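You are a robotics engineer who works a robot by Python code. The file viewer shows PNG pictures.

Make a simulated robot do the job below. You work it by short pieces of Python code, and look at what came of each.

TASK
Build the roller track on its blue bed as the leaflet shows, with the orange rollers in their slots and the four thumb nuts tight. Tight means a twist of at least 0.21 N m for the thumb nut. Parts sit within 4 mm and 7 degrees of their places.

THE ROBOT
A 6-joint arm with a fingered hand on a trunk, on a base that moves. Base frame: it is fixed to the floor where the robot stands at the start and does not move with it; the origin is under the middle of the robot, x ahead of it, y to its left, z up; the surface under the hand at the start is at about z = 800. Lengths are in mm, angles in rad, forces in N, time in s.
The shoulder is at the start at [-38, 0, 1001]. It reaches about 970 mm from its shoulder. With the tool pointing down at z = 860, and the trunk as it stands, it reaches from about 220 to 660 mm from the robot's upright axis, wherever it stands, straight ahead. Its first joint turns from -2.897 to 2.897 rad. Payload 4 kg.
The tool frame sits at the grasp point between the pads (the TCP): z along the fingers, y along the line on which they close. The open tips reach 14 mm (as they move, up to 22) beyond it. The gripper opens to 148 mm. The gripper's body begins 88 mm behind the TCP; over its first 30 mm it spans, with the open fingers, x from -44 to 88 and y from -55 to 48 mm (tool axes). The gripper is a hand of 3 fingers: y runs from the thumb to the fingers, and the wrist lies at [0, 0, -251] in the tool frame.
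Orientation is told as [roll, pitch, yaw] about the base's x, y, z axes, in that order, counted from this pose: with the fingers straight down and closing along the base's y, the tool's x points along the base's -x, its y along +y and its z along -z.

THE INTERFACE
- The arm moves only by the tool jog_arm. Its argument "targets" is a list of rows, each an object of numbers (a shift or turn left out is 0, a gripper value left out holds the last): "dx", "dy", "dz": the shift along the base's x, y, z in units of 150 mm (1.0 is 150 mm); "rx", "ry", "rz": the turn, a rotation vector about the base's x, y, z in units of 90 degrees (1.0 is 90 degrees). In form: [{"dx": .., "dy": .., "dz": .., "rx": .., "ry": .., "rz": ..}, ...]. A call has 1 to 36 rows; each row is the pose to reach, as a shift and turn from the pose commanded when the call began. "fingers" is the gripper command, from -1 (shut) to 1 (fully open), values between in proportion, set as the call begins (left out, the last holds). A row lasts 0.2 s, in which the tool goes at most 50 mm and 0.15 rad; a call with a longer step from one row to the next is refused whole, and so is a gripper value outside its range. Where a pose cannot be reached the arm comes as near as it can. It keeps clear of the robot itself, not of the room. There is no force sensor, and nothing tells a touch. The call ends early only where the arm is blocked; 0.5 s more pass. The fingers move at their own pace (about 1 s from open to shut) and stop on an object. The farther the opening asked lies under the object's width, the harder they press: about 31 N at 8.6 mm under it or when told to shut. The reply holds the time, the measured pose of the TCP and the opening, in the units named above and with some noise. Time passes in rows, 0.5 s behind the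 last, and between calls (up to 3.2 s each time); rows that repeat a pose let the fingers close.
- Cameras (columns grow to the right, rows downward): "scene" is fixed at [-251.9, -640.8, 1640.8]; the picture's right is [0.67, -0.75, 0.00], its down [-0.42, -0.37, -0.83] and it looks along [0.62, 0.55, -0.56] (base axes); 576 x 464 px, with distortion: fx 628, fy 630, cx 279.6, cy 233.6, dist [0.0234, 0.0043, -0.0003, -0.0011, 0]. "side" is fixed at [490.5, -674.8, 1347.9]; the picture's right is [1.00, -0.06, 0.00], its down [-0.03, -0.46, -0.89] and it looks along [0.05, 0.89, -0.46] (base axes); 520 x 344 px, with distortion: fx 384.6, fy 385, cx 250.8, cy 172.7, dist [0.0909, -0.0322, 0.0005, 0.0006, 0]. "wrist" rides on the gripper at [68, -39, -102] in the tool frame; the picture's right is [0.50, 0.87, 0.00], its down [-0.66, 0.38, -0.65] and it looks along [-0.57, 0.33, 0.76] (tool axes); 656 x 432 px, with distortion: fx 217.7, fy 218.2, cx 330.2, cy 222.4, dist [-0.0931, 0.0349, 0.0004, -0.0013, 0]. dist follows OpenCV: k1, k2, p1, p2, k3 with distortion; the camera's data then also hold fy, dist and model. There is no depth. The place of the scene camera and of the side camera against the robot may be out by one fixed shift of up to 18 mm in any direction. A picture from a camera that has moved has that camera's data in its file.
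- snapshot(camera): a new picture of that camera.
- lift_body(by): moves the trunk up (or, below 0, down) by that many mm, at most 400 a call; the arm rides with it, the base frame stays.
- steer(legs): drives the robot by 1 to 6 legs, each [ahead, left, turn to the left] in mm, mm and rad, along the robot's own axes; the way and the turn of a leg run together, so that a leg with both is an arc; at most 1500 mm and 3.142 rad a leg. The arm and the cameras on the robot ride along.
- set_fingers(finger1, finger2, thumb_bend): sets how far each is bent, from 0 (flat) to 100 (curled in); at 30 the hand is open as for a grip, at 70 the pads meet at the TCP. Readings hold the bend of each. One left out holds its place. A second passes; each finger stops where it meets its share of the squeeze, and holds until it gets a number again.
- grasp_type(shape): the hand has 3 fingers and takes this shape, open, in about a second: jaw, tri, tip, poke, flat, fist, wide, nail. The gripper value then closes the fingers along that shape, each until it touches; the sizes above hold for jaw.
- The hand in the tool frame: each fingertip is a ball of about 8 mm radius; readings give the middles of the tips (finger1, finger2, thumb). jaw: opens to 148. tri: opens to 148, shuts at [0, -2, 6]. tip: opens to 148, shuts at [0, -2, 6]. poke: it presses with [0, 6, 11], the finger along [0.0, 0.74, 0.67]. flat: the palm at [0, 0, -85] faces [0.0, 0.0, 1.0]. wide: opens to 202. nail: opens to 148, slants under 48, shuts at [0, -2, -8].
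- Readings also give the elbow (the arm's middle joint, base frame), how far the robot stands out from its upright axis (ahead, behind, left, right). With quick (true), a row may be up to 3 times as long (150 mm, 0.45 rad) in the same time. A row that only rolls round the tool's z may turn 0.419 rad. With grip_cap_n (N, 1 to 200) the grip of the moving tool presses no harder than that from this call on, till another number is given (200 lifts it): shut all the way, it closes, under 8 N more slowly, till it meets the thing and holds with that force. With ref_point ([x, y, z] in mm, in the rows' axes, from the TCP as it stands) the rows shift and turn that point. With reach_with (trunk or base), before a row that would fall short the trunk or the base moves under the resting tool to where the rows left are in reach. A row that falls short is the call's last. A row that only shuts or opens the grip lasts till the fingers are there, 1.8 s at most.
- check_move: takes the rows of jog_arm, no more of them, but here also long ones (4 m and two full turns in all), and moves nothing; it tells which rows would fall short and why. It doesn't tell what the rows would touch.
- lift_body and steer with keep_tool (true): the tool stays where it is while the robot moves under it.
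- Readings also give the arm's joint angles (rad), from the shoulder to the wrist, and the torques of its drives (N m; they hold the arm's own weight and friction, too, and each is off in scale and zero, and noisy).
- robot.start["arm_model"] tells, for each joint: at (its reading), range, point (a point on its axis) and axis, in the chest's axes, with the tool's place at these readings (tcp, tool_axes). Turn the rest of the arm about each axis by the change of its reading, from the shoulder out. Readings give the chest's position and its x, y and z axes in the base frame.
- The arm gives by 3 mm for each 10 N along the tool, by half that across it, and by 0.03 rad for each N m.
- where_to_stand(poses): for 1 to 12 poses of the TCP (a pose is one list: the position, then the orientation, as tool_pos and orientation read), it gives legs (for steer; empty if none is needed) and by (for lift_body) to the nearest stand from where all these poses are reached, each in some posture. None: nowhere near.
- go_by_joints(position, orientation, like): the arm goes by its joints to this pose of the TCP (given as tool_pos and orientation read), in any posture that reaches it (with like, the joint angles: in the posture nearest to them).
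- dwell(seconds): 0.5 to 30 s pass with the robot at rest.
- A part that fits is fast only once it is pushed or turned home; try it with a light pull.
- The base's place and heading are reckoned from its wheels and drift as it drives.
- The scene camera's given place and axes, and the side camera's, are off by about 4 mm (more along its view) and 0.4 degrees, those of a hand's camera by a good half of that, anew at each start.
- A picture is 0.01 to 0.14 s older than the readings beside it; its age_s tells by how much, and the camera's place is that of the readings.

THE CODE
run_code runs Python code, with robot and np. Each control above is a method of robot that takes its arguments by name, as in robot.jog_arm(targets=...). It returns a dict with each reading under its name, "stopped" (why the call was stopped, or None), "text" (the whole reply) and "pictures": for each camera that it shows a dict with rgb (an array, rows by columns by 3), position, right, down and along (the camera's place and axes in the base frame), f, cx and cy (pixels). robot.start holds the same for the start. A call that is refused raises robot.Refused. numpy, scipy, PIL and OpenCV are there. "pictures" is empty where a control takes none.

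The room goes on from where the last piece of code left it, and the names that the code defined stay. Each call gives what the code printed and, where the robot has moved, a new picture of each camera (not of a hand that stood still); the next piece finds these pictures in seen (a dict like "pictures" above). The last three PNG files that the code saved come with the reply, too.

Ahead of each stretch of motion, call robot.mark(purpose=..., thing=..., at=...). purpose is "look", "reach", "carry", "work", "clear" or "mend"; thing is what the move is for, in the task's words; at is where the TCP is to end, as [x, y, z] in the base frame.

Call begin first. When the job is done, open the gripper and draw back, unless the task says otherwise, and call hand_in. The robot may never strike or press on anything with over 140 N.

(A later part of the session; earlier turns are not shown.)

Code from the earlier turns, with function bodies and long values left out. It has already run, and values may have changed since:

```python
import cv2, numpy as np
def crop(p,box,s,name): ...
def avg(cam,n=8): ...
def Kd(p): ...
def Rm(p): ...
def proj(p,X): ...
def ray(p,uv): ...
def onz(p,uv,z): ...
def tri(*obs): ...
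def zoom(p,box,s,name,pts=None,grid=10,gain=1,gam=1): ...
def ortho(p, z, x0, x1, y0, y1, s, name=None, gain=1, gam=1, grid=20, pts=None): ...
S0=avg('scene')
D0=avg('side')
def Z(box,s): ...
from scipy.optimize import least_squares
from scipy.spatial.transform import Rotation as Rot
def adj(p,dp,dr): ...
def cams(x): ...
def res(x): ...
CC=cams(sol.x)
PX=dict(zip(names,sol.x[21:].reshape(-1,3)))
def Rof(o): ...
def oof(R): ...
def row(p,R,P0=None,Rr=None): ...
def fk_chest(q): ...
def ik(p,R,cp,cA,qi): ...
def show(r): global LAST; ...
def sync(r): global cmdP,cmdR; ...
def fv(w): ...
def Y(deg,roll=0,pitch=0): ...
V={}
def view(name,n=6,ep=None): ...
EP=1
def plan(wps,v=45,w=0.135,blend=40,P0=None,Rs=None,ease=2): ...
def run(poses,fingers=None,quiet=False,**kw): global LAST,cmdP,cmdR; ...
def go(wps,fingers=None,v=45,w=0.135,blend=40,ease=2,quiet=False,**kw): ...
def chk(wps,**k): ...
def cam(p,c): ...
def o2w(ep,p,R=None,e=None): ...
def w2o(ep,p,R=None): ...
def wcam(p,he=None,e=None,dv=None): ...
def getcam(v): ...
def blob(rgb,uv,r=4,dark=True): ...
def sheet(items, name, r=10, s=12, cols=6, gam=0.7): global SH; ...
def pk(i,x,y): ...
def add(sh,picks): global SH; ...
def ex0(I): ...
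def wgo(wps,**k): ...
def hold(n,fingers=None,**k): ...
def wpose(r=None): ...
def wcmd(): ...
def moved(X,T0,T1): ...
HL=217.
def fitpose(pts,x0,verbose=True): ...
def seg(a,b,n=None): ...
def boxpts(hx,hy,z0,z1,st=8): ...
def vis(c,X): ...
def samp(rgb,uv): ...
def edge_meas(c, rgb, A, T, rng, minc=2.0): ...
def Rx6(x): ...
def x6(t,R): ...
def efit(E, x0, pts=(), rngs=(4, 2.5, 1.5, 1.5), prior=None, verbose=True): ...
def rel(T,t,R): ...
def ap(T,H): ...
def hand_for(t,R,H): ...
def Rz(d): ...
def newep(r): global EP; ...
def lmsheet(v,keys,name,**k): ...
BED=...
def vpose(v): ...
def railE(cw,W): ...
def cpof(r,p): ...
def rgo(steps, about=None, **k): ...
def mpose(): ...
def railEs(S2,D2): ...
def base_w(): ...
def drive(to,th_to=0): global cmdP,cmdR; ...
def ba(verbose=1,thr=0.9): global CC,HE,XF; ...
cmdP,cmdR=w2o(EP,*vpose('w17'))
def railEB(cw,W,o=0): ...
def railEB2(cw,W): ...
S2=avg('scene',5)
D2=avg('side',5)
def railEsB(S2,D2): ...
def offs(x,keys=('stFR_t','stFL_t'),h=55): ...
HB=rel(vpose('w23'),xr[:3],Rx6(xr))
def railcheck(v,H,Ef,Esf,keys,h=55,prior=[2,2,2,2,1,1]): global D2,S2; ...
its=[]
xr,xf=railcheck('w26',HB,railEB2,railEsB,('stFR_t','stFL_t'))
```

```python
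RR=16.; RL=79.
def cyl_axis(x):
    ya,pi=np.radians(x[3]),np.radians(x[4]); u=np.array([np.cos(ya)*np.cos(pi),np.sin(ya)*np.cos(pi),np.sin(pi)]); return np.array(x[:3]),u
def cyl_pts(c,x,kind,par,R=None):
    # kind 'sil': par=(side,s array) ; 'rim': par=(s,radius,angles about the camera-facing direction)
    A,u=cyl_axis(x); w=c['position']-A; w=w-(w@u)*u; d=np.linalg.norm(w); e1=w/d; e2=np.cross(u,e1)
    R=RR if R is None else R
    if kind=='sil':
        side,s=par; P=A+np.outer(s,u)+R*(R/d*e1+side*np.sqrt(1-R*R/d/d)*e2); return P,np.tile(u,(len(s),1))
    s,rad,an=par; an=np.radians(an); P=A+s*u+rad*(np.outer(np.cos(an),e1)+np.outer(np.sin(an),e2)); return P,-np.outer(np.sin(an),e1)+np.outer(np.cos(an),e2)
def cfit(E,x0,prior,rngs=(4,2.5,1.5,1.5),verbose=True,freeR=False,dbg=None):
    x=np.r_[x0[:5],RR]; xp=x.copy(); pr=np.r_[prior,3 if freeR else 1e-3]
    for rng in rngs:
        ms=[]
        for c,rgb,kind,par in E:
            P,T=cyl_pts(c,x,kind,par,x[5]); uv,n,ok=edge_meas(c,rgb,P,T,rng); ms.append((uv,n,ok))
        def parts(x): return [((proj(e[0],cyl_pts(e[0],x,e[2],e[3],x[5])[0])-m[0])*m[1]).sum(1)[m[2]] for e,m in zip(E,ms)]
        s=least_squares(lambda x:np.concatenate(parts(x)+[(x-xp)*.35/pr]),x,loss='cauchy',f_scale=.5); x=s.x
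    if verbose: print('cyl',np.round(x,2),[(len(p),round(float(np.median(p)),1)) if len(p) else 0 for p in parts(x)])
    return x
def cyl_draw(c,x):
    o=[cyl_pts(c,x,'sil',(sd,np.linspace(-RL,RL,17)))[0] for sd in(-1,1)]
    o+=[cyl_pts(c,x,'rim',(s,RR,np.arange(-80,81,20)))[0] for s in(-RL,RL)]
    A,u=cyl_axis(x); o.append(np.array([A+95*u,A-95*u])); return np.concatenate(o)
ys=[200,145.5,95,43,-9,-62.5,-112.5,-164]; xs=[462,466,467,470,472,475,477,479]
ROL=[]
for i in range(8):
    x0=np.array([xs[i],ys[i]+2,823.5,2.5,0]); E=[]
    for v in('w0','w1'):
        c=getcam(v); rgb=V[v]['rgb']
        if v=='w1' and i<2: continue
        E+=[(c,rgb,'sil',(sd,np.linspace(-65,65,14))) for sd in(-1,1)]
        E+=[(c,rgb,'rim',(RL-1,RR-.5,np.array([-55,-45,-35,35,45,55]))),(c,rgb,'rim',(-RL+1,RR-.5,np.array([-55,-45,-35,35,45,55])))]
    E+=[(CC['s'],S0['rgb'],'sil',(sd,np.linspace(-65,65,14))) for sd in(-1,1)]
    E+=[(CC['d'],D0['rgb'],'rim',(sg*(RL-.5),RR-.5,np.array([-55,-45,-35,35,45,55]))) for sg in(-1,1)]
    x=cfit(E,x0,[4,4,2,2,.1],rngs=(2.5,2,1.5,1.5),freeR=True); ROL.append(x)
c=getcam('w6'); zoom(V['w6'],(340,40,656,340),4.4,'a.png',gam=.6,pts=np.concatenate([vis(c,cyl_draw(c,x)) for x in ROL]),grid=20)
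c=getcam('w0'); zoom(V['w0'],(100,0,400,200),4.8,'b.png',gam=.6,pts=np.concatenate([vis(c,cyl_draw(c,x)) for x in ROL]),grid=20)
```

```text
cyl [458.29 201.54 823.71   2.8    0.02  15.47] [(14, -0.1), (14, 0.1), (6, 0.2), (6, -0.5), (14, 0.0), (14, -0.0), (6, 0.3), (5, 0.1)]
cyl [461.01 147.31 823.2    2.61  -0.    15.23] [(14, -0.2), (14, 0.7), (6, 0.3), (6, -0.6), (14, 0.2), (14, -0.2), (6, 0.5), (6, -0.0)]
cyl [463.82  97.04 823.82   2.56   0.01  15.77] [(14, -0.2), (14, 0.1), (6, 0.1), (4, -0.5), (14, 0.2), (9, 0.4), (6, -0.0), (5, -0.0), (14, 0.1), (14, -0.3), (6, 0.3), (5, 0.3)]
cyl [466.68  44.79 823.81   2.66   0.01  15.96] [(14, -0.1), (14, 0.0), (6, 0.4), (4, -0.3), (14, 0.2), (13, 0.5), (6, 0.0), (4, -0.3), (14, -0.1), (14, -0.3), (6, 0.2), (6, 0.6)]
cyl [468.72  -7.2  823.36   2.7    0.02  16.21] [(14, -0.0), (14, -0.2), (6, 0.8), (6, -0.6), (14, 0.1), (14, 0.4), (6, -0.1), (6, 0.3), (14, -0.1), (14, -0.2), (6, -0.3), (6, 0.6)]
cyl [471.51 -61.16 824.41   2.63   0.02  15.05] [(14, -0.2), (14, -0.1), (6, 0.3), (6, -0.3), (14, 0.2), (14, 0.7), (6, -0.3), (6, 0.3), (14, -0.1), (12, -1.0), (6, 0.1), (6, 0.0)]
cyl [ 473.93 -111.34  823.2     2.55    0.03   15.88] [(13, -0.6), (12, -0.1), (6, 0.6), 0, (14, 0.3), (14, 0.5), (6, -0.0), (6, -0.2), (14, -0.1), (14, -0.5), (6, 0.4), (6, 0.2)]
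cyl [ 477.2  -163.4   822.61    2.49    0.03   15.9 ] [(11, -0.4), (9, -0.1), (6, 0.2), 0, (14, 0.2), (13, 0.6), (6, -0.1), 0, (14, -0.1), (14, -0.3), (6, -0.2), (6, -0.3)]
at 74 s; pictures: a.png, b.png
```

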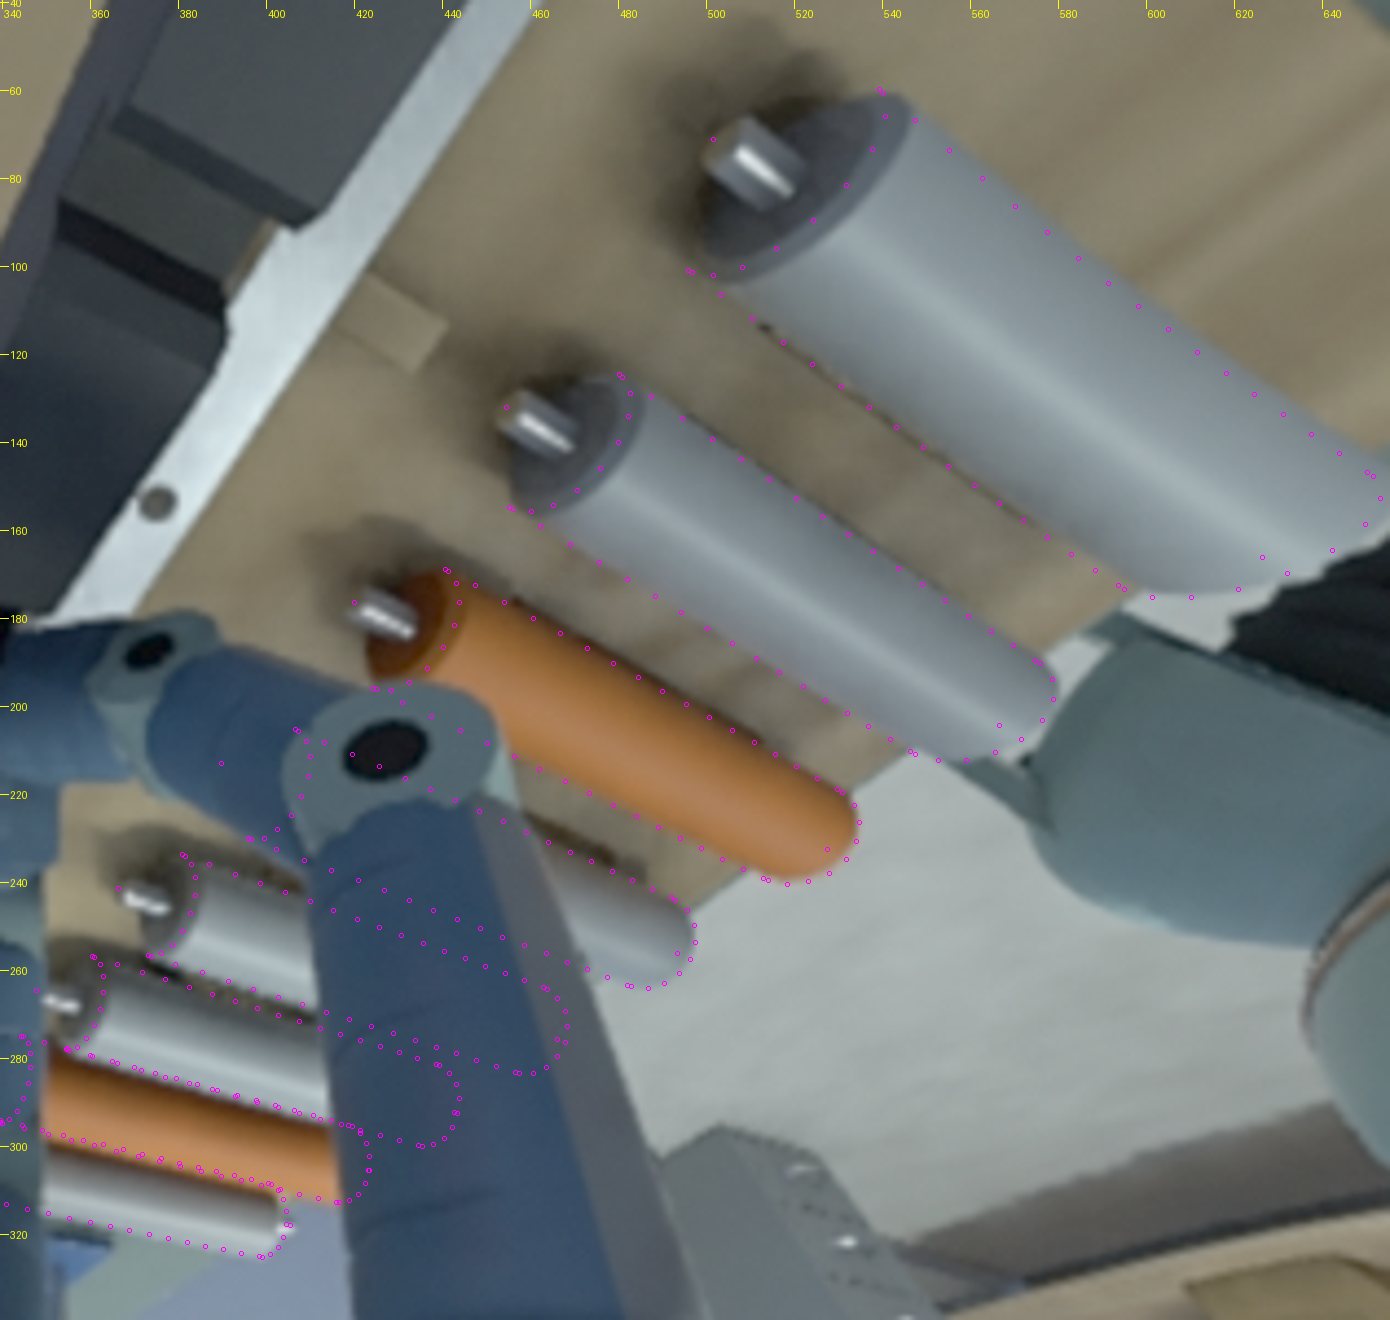

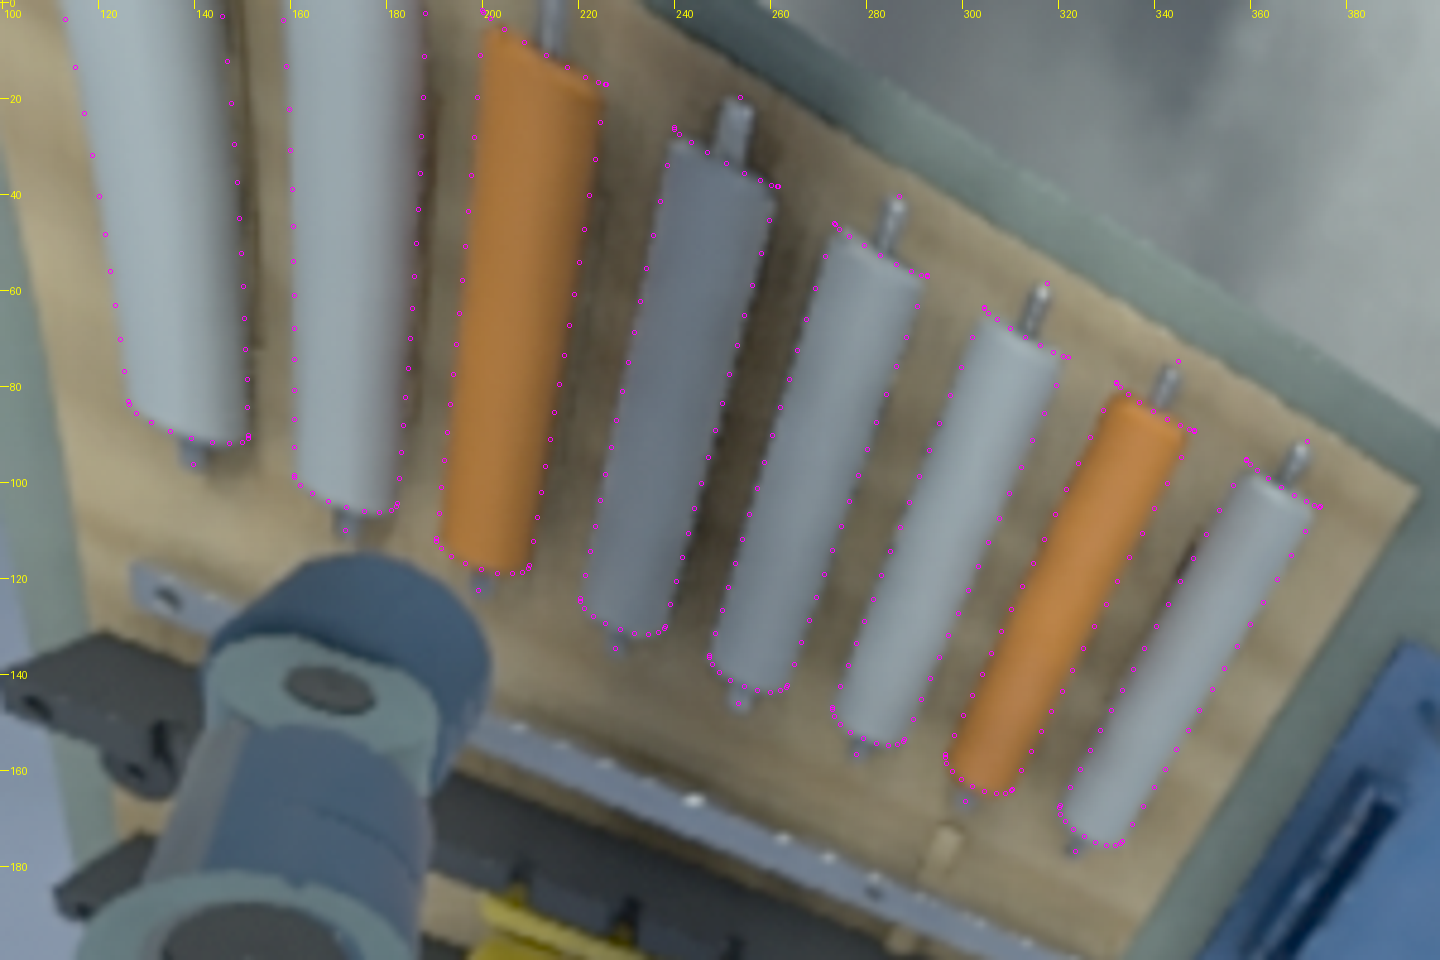

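```python
def release(w,wps,n=2,**k):
    ps=[(cmdP.copy(),cmdR.copy())]*n+plan([w2o(EP,p,R) for p,R in wps],**k)
    return run(ps,w,quiet=True)
def roller_hand(c,yaw,beta,yc=-7.8,zc=5.5,xc=0):
    R=Y(yaw,roll=-beta); return np.array(c[:3])-R@[xc,yc,zc],R
p,R=wcmd()
robot.mark(purpose='clear',thing='far side rail',at=list(p+[-4,0,50]))
release(100,[(p+[-4,0,50],R)],v=30)
g,Rg=roller_hand(ROL[1],2.6,9)
robot.mark(purpose='reach',thing='orange roller',at=list(g))
hv=g+[0,0,42]
wgo([([520,380,925],Y(-45)),([475,230,915],Y(-5,roll=-8)),(hv,Rg)],fingers=50,blend=50)
view('w27',4); c=getcam('w27'); print(vpose('w27'),hv)
zoom(V['w27'],(150,0,520,330),3.8,'a.png',gam=.6,pts=np.concatenate([vis(c,cyl_draw(c,x)) for x in ROL[:3]]),grid=20)
```

```text
err [-1.5 -1.4 -1.9] [ 0.19 -0.26  0.02] rows 6
t 79.7 stopped: None | pos [457.5, 157.2, 869.1] ori [-0.156, 0.002, 0.052] w 49.5 
  tips [[28.1, 16.2, 6.3], [-27.5, 16.1, 6.0], [-0.1, -32.6, 5.8]] bend [57.0, 57.0, 57.0] 
  q [0.255, 0.552, 0.0, 2.143, -0.394, 0.33, -1.499] tq [-0.2, -15.28, -1.31, -3.49, -0.23, -0.15, 0.12] 
  base [72.1, 296.7, 0.008] chest [27.7, 298.3, 1155.4] [0.9951, 0.0038, -0.0992] travel [-300.0, 17.0] out [448.0, 260.0, 334.0, 260.0]
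  err [ 0.3  2.5 -0.3] [0.06 0.12 0.  ] rows 15
(array([460.07 , 157.8  , 868.994]), array([[-0.999, -0.045,  0.004],
       [-0.045,  0.987, -0.156],
       [ 0.003, -0.157, -0.988]])) [460.621 155.865 869.416]
at 80 s; pictures: scene, wrist, side, a.png
```

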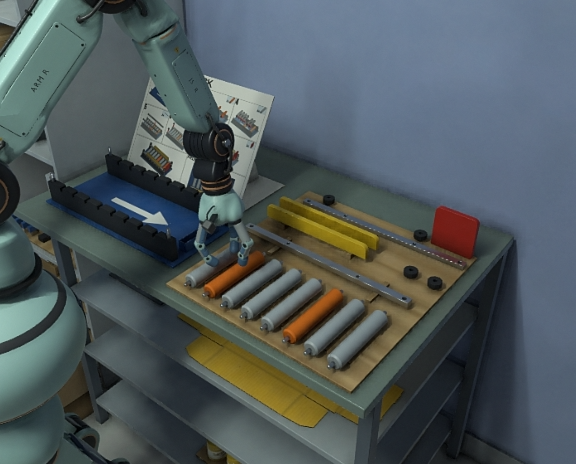

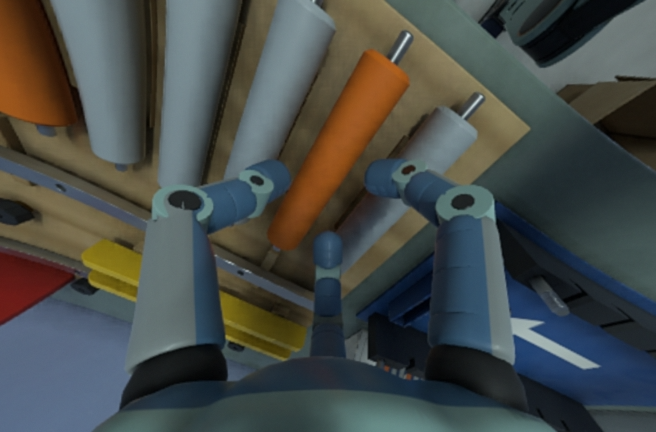

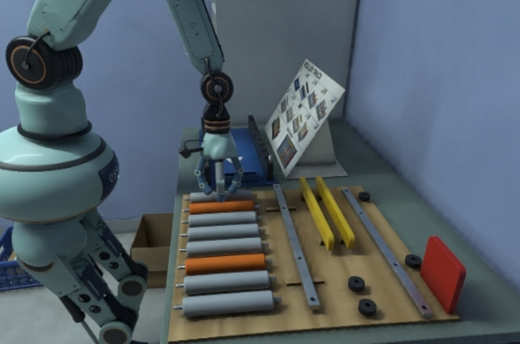

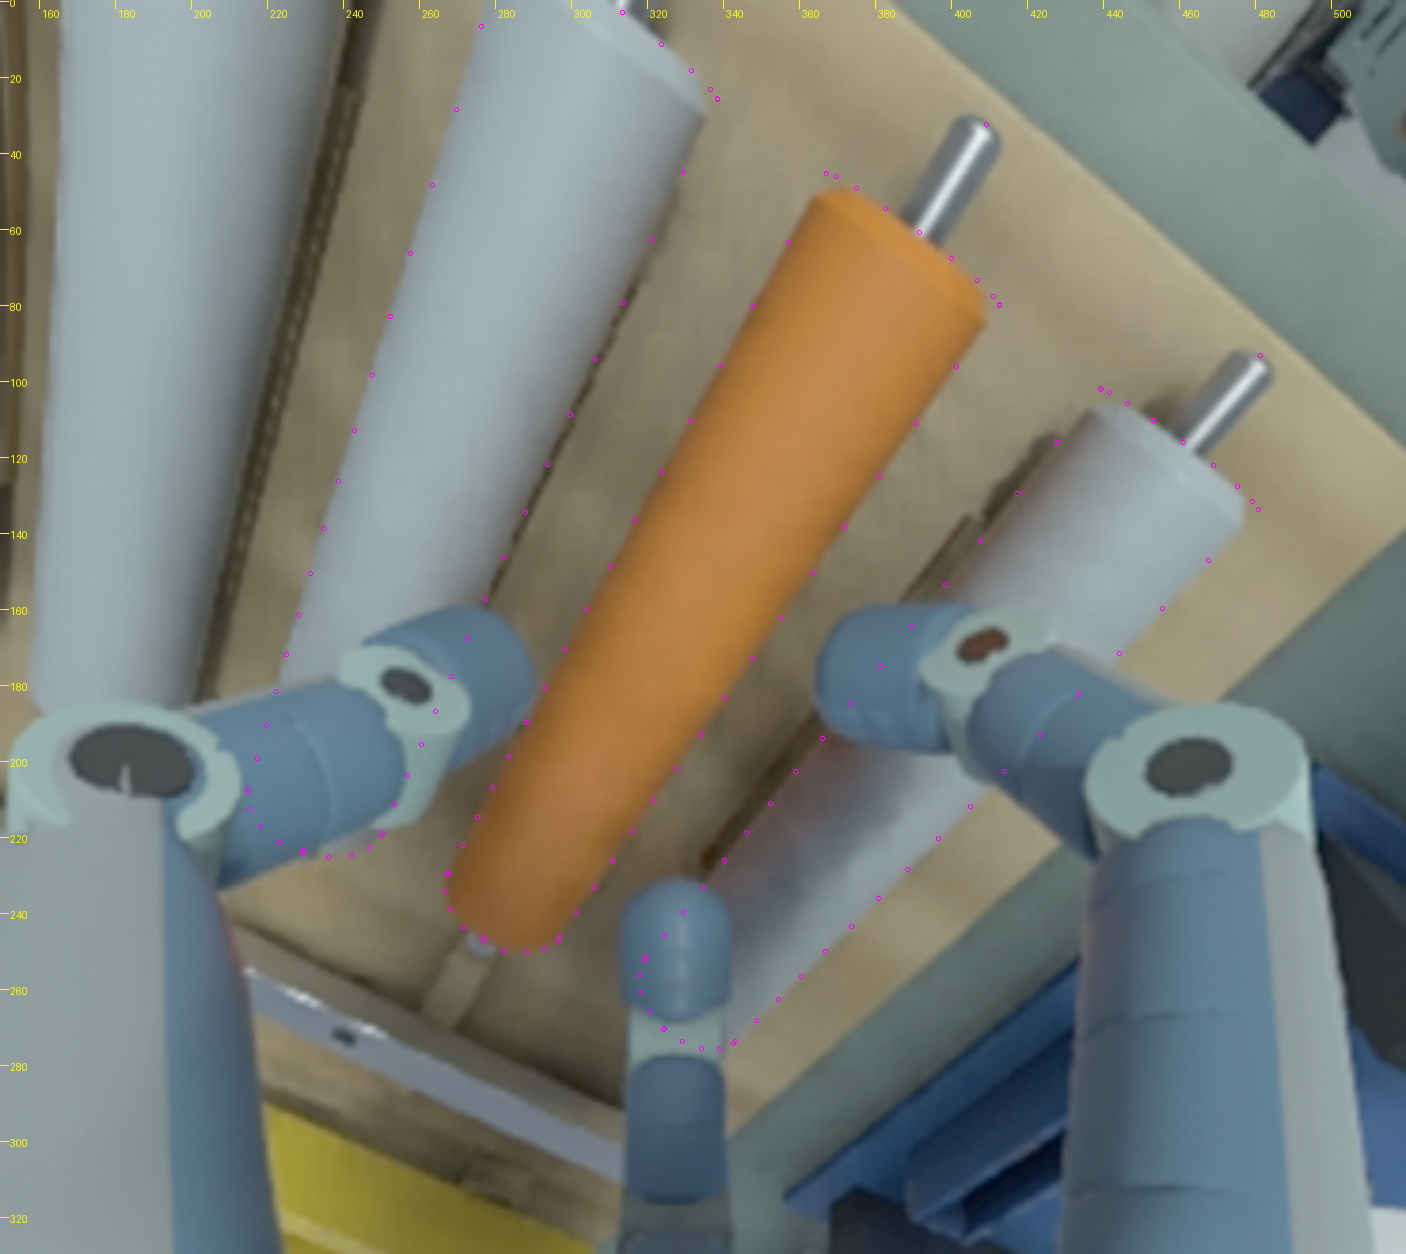

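```python
RR=15.8
def rollE(c,rgb,s0=-70,s1=70,near=True,far=True):
    E=[(c,rgb,'sil',(sd,np.linspace(s0,s1,30))) for sd in(-1,1)]
    if near: E.append((c,rgb,'rim',(-79,13.3,np.array([-60,-50,-40,-30,30,40,50,60]))))
    if far: E.append((c,rgb,'rim',(76.5,RR,np.array([-60,-50,-40,-30,-20,20,30,40,50,60]))))
    return E
x=cfit(rollE(c,V['w27']['rgb']),ROL[1],[3,3,.5,2,.1],rngs=(4,3,2,2),freeR=True)
x=cfit(rollE(c,V['w27']['rgb']),ROL[1],[3,3,.5,2,.1],rngs=(4,3,2,2))
def servo_to(g,Rg,Tm,frac=1.0):
    # command that cancels the present tracking error
    p,R=wcmd(); return np.array(g)+frac*(p-Tm[0]), Rot.from_rotvec(frac*Rot.from_matrix(R@Tm[1].T).as_rotvec()).as_matrix()@Rg
g,Rg=roller_hand(x,x[3],9); Tm=vpose('w27')
gc,Rc=servo_to(g,Rg,Tm,.7)
wgo([(gc+[0,0,22],Rc),(gc,Rc)],v=14,blend=5)
view('w28',3); c=getcam('w28'); Tm=vpose('w28')
x2=cfit(rollE(c,V['w28']['rgb'],far=True),x,[3,3,.5,2,.1],rngs=(5,3,2,2)); print('in hand',Tm[1].T@(x2[:3]-Tm[0]))
zoom(V['w28'],(150,0,520,330),3.8,'a.png',gam=.6,pts=np.concatenate([vis(c,cyl_draw(c,x)) for x in [ROL[0],x2,ROL[2]]]),grid=20)
```

```text
cyl [461.26 147.   825.12   2.55  -0.02  15.79] [(30, 0.0), (30, 0.0), (8, -0.0), (10, -0.0)]
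cyl [461.27 147.   825.09   2.54  -0.01  15.8 ] [(30, -0.0), (30, 0.0), (8, -0.0), (10, -0.0)]
t 81.2 stopped: None | pos [455.6, 153.7, 830.6] ori [-0.156, 0.002, 0.052] w 49.6 
  tips [[28.1, 16.2, 6.3], [-27.5, 16.1, 6.0], [-0.1, -32.6, 5.8]] bend [57.0, 57.0, 57.0] 
  q [0.26, 0.654, 0.0, 2.122, -0.508, 0.255, -1.384] tq [0.19, -14.24, -1.29, -2.46, -0.06, -0.2, 0.09] 
  base [72.1, 296.7, 0.008] chest [27.6, 298.3, 1155.5] [0.9951, 0.0038, -0.099] travel [-300.0, 17.0] out [448.0, 260.0, 334.0, 260.0]
  err [-2.2  0.6  1. ] [0.05 0.23 0.06] rows 5
cyl [461.29 146.96 825.53   2.63  -0.1   15.8 ] [(30, 0.0), (30, -0.1), (8, -0.0), (10, -0.0)]
in hand [-0.654 -7.167  5.736]
at 81 s; pictures: scene, wrist, side, a.png
```

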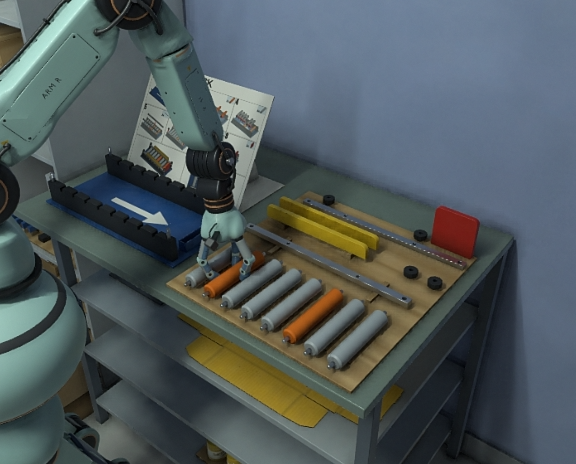

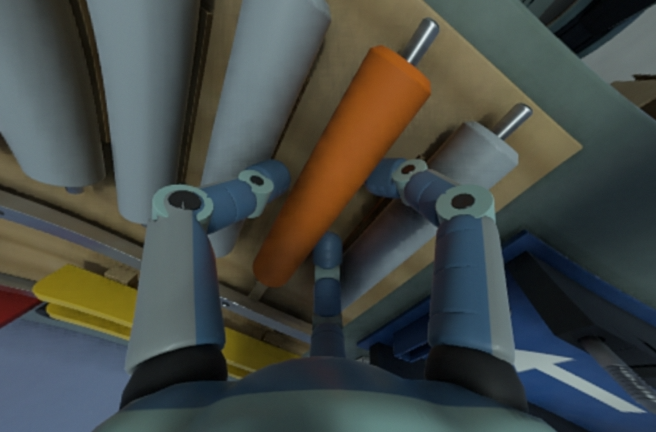

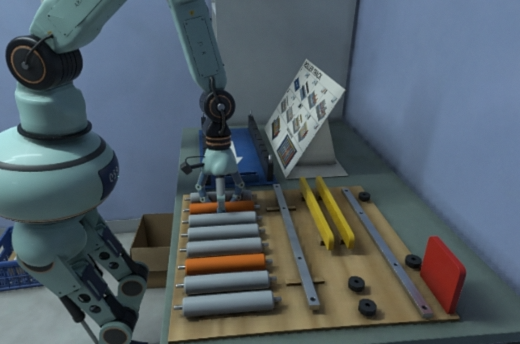

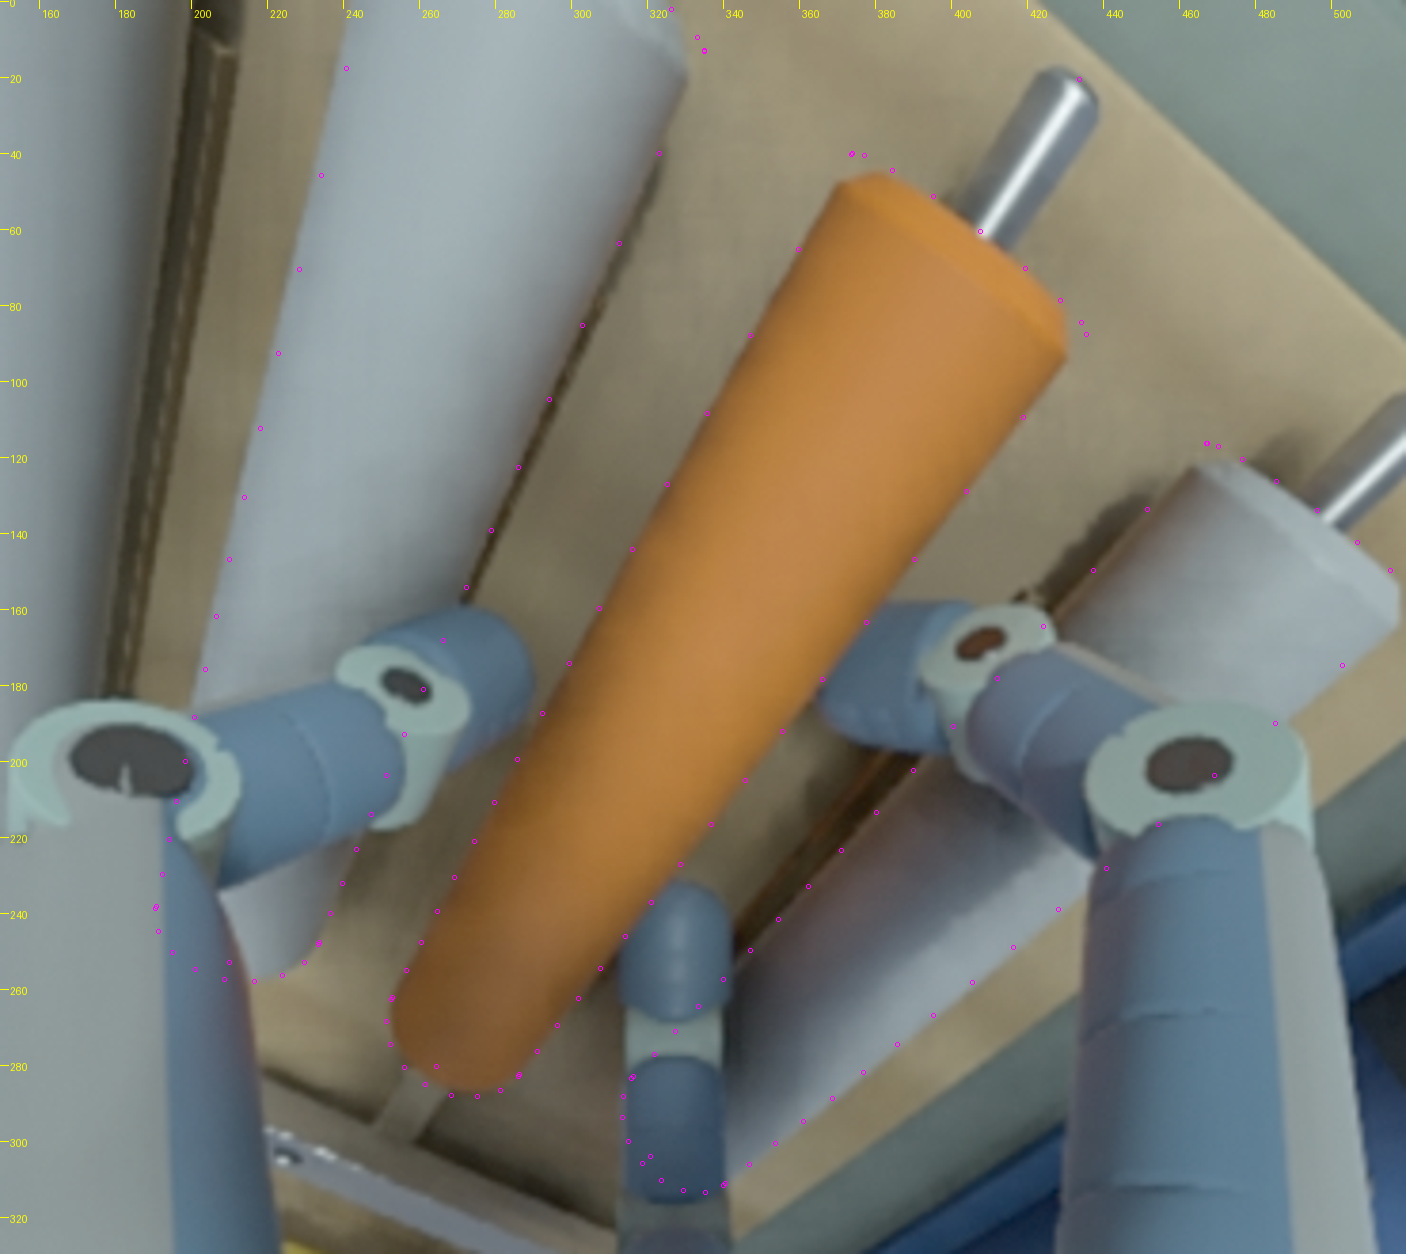

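```python
hold(3,fingers=40)
bedc=(PX['stNL_b']+PX['stNR_b']+PX['stFL_b']+PX['stFR_b'])/4
ub=(PX['stNL_b']-PX['stNR_b']+PX['stFL_b']-PX['stFR_b']); ub[2]=0; ub/=np.linalg.norm(ub); yb=np.degrees(np.arctan2(-ub[0],ub[1]))
def slot(k): # 1 = by the socket ; axle centre when seated
    q=bedc+ub*(47*(k-4.5)); q[2]=864.2-9; return q
print(slot(1),slot(8),yb)
robot.mark(purpose='carry',thing='orange roller',at=list(slot(1)+[0,8,5]))
rgo([([0,0,45],[0,0,0])],v=15)
def inhand(v,x0=None,n=3,rngs=(5,3,2,2)):
    view(v,n); c=getcam(v); Tm=vpose(v)
    if x0 is None:
        A=Tm[0]+Tm[1]@[0,-7.2,6]; u=-Tm[1][:,0]
        if u[0]<0: u=-u
        x0=np.r_[A,np.degrees(np.arctan2(u[1],u[0])),np.degrees(np.arcsin(u[2]))]
    x=cfit(rollE(c,V[v]['rgb']),x0,[3,3,3,3,3],rngs=rngs); A,u=cyl_axis(x)
    print('in hand',Tm[1].T@(A-Tm[0]),np.degrees(Tm[1].T@u)[1:])
    return x,Tm,c
x,Tm,c=inhand('w29')
zoom(V['w29'],(150,0,520,330),3.8,'a.png',gam=.6,pts=vis(c,cyl_draw(c,x)),grid=20)
```

```text
t 83.2 stopped: None | pos [456.0, 152.4, 828.4] ori [-0.157, 0.002, 0.052] w 40.4 
  tips [[16.9, 15.5, 3.3], [-15.6, 14.2, 3.5], [0.2, -29.2, 6.3]] bend [64.0, 64.0, 58.0] 
  q [0.258, 0.658, 0.0, 2.121, -0.518, 0.257, -1.372] tq [1.05, -15.57, -1.18, -3.59, -0.2, -0.09, 0.08] 
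  base [72.1, 296.7, 0.008] chest [27.6, 298.6, 1155.4] [0.9951, 0.0038, -0.099] travel [-300.0, 17.0] out [443.0, 260.0, 335.0, 260.0]
  err [-1.8 -0.7 -1.2] [-0.01  0.23  0.06] rows 3
[507.002 354.997 855.2  ] [482.126 683.055 855.2  ] 4.336354556572025
t 84.7 stopped: None | pos [458.4, 151.0, 873.9] ori [-0.157, 0.002, 0.052] w 39.7 
  tips [[20.0, 14.6, 4.5], [-19.1, 15.1, 5.9], [0.0, -30.2, 6.6]] bend [62.0, 62.0, 59.0] 
  q [0.264, 0.543, 0.0, 2.138, -0.38, 0.342, -1.522] tq [0.25, -15.16, -1.21, -4.14, -0.19, -0.01, 0.12] 
  base [72.1, 296.7, 0.008] chest [27.8, 298.3, 1155.4] [0.995, 0.0038, -0.0993] travel [-300.0, 17.0] out [444.0, 260.0, 334.0, 260.0]
  err [ 0.6 -2.1 -0.7] [-0.01  0.23  0.06] rows 5
cyl [461.92 145.83 868.48   2.39  -0.47  15.8 ] [(30, 0.0), (28, -0.0), (8, -0.0), (10, -0.0)]
in hand [-0.668 -7.77   6.521] [-0.133  0.444]
at 85 s; pictures: scene, wrist, side, a.png
```

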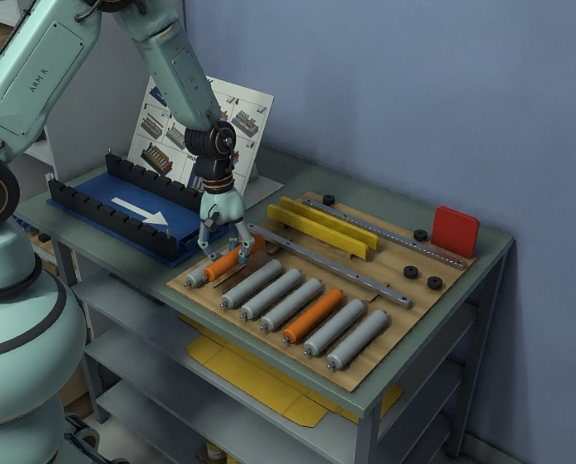

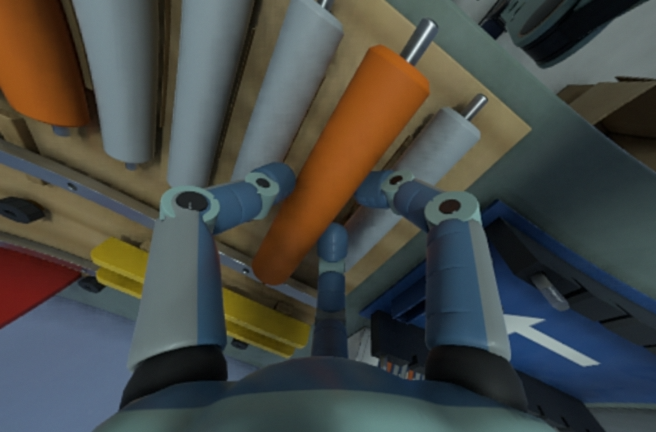

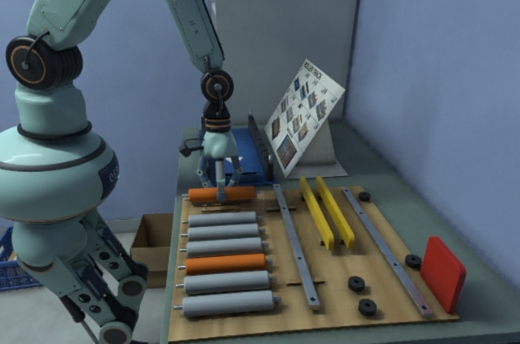

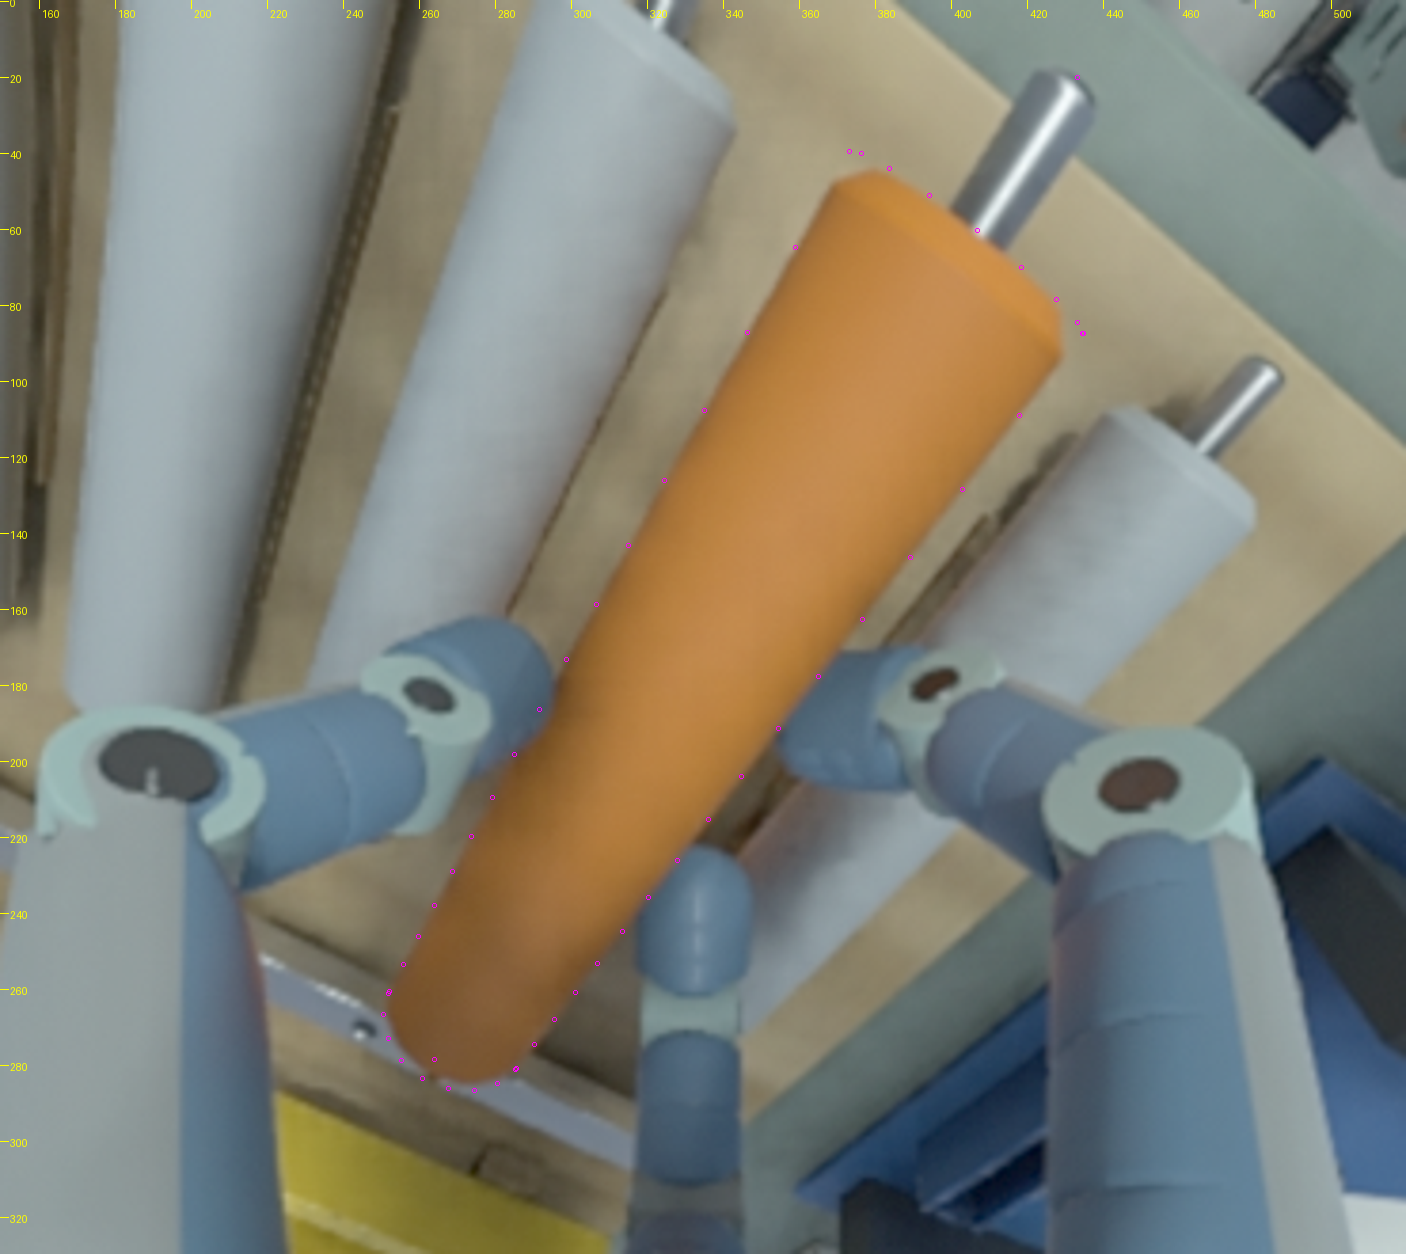

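```python
def cyl_rel(x,Tm):
    A,u=cyl_axis(x); return Tm[1].T@(A-Tm[0]),Tm[1].T@u
def hand_for_roller(Hc,c,yaw,beta):
    R=Y(yaw,roll=-beta); u=R@Hc[1]; ut=np.array([np.cos(np.radians(yaw)),np.sin(np.radians(yaw)),0])
    ax=np.cross(u,ut); R=Rot.from_rotvec(ax).as_matrix()@R
    return np.array(c)-R@Hc[0],R
Hc=cyl_rel(x,Tm)
ph,Rh=hand_for_roller(Hc,slot(1)+[0,0,30],yb,9)
p,R=wcmd()
wgo([([p[0]+15,p[1]+60,925],R),(ph+[0,-8,38],Rh),(ph,Rh)],v=35,blend=18)
x,Tm,c=inhand('w30',n=5)
Rb=Rz(yb); bed0=np.array([bedc[0],bedc[1],864.2])
def trackpts():
    o=[]
    for sx in(-1,1):
        for k in range(-4,5):
            y0=max(-HL,47*k-16.5) if k>-4 else -HL; y1=min(HL,47*k+16.5) if k<4 else HL
            for xx in(81.2,99.2): o.append(seg([sx*xx,y0,0],[sx*xx,y1,0],4))
        o.append(seg([sx*81.2,-HL,-55],[sx*81.2,HL,-55],30))
    return np.concatenate(o)
TP=trackpts()
zoom(V['w30'],(150,0,656,380),2.9,'a.png',gam=.5,pts=np.r_[vis(c,cyl_draw(c,x)),vis(c,TP@Rb.T+bed0)],grid=20)
ortho(c,864.2,390,640,290,520,5,'b.png',gam=.45,pts=TP[TP[:,2]==0]@Rb.T+bed0)
```

```text
t 87.2 stopped: None | pos [501.0, 362.7, 891.5] ori [-0.154, -0.009, 0.08] w 41.3 
  tips [[21.2, 14.5, 3.6], [-21.0, 15.2, 4.7], [0.5, -29.1, 5.2]] bend [61.0, 61.0, 59.0] 
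  q [-0.227, 0.553, 0.0, 2.012, -0.36, 0.522, -1.103] tq [-0.26, -16.61, -1.2, -4.25, -0.19, -0.09, 0.09] 
  base [72.1, 296.7, 0.008] chest [27.8, 298.4, 1155.4] [0.9951, 0.0038, -0.0992] travel [-300.0, 17.0] out [488.0, 260.0, 334.0, 260.0]
  err [ 0.2 -0.   1.1] [ 0.18 -0.08 -0.33] rows 10
code51:10: RuntimeWarning: invalid value encountered in sqrt
  side,s=par; P=A+np.outer(s,u)+R*(R/d*e1+side*np.sqrt(1-R*R/d/d)*e2); return P,np.tile(u,(len(s),1))
cyl [507.22 354.45 885.16   3.97   0.02  15.8 ] [(30, 0.2), (29, -0.1), (8, 0.0), (10, -0.1)]
in hand [-0.666 -7.816  6.727] [-0.222  0.653]
at 87 s; pictures: scene, wrist, side, a.png, b.png
```

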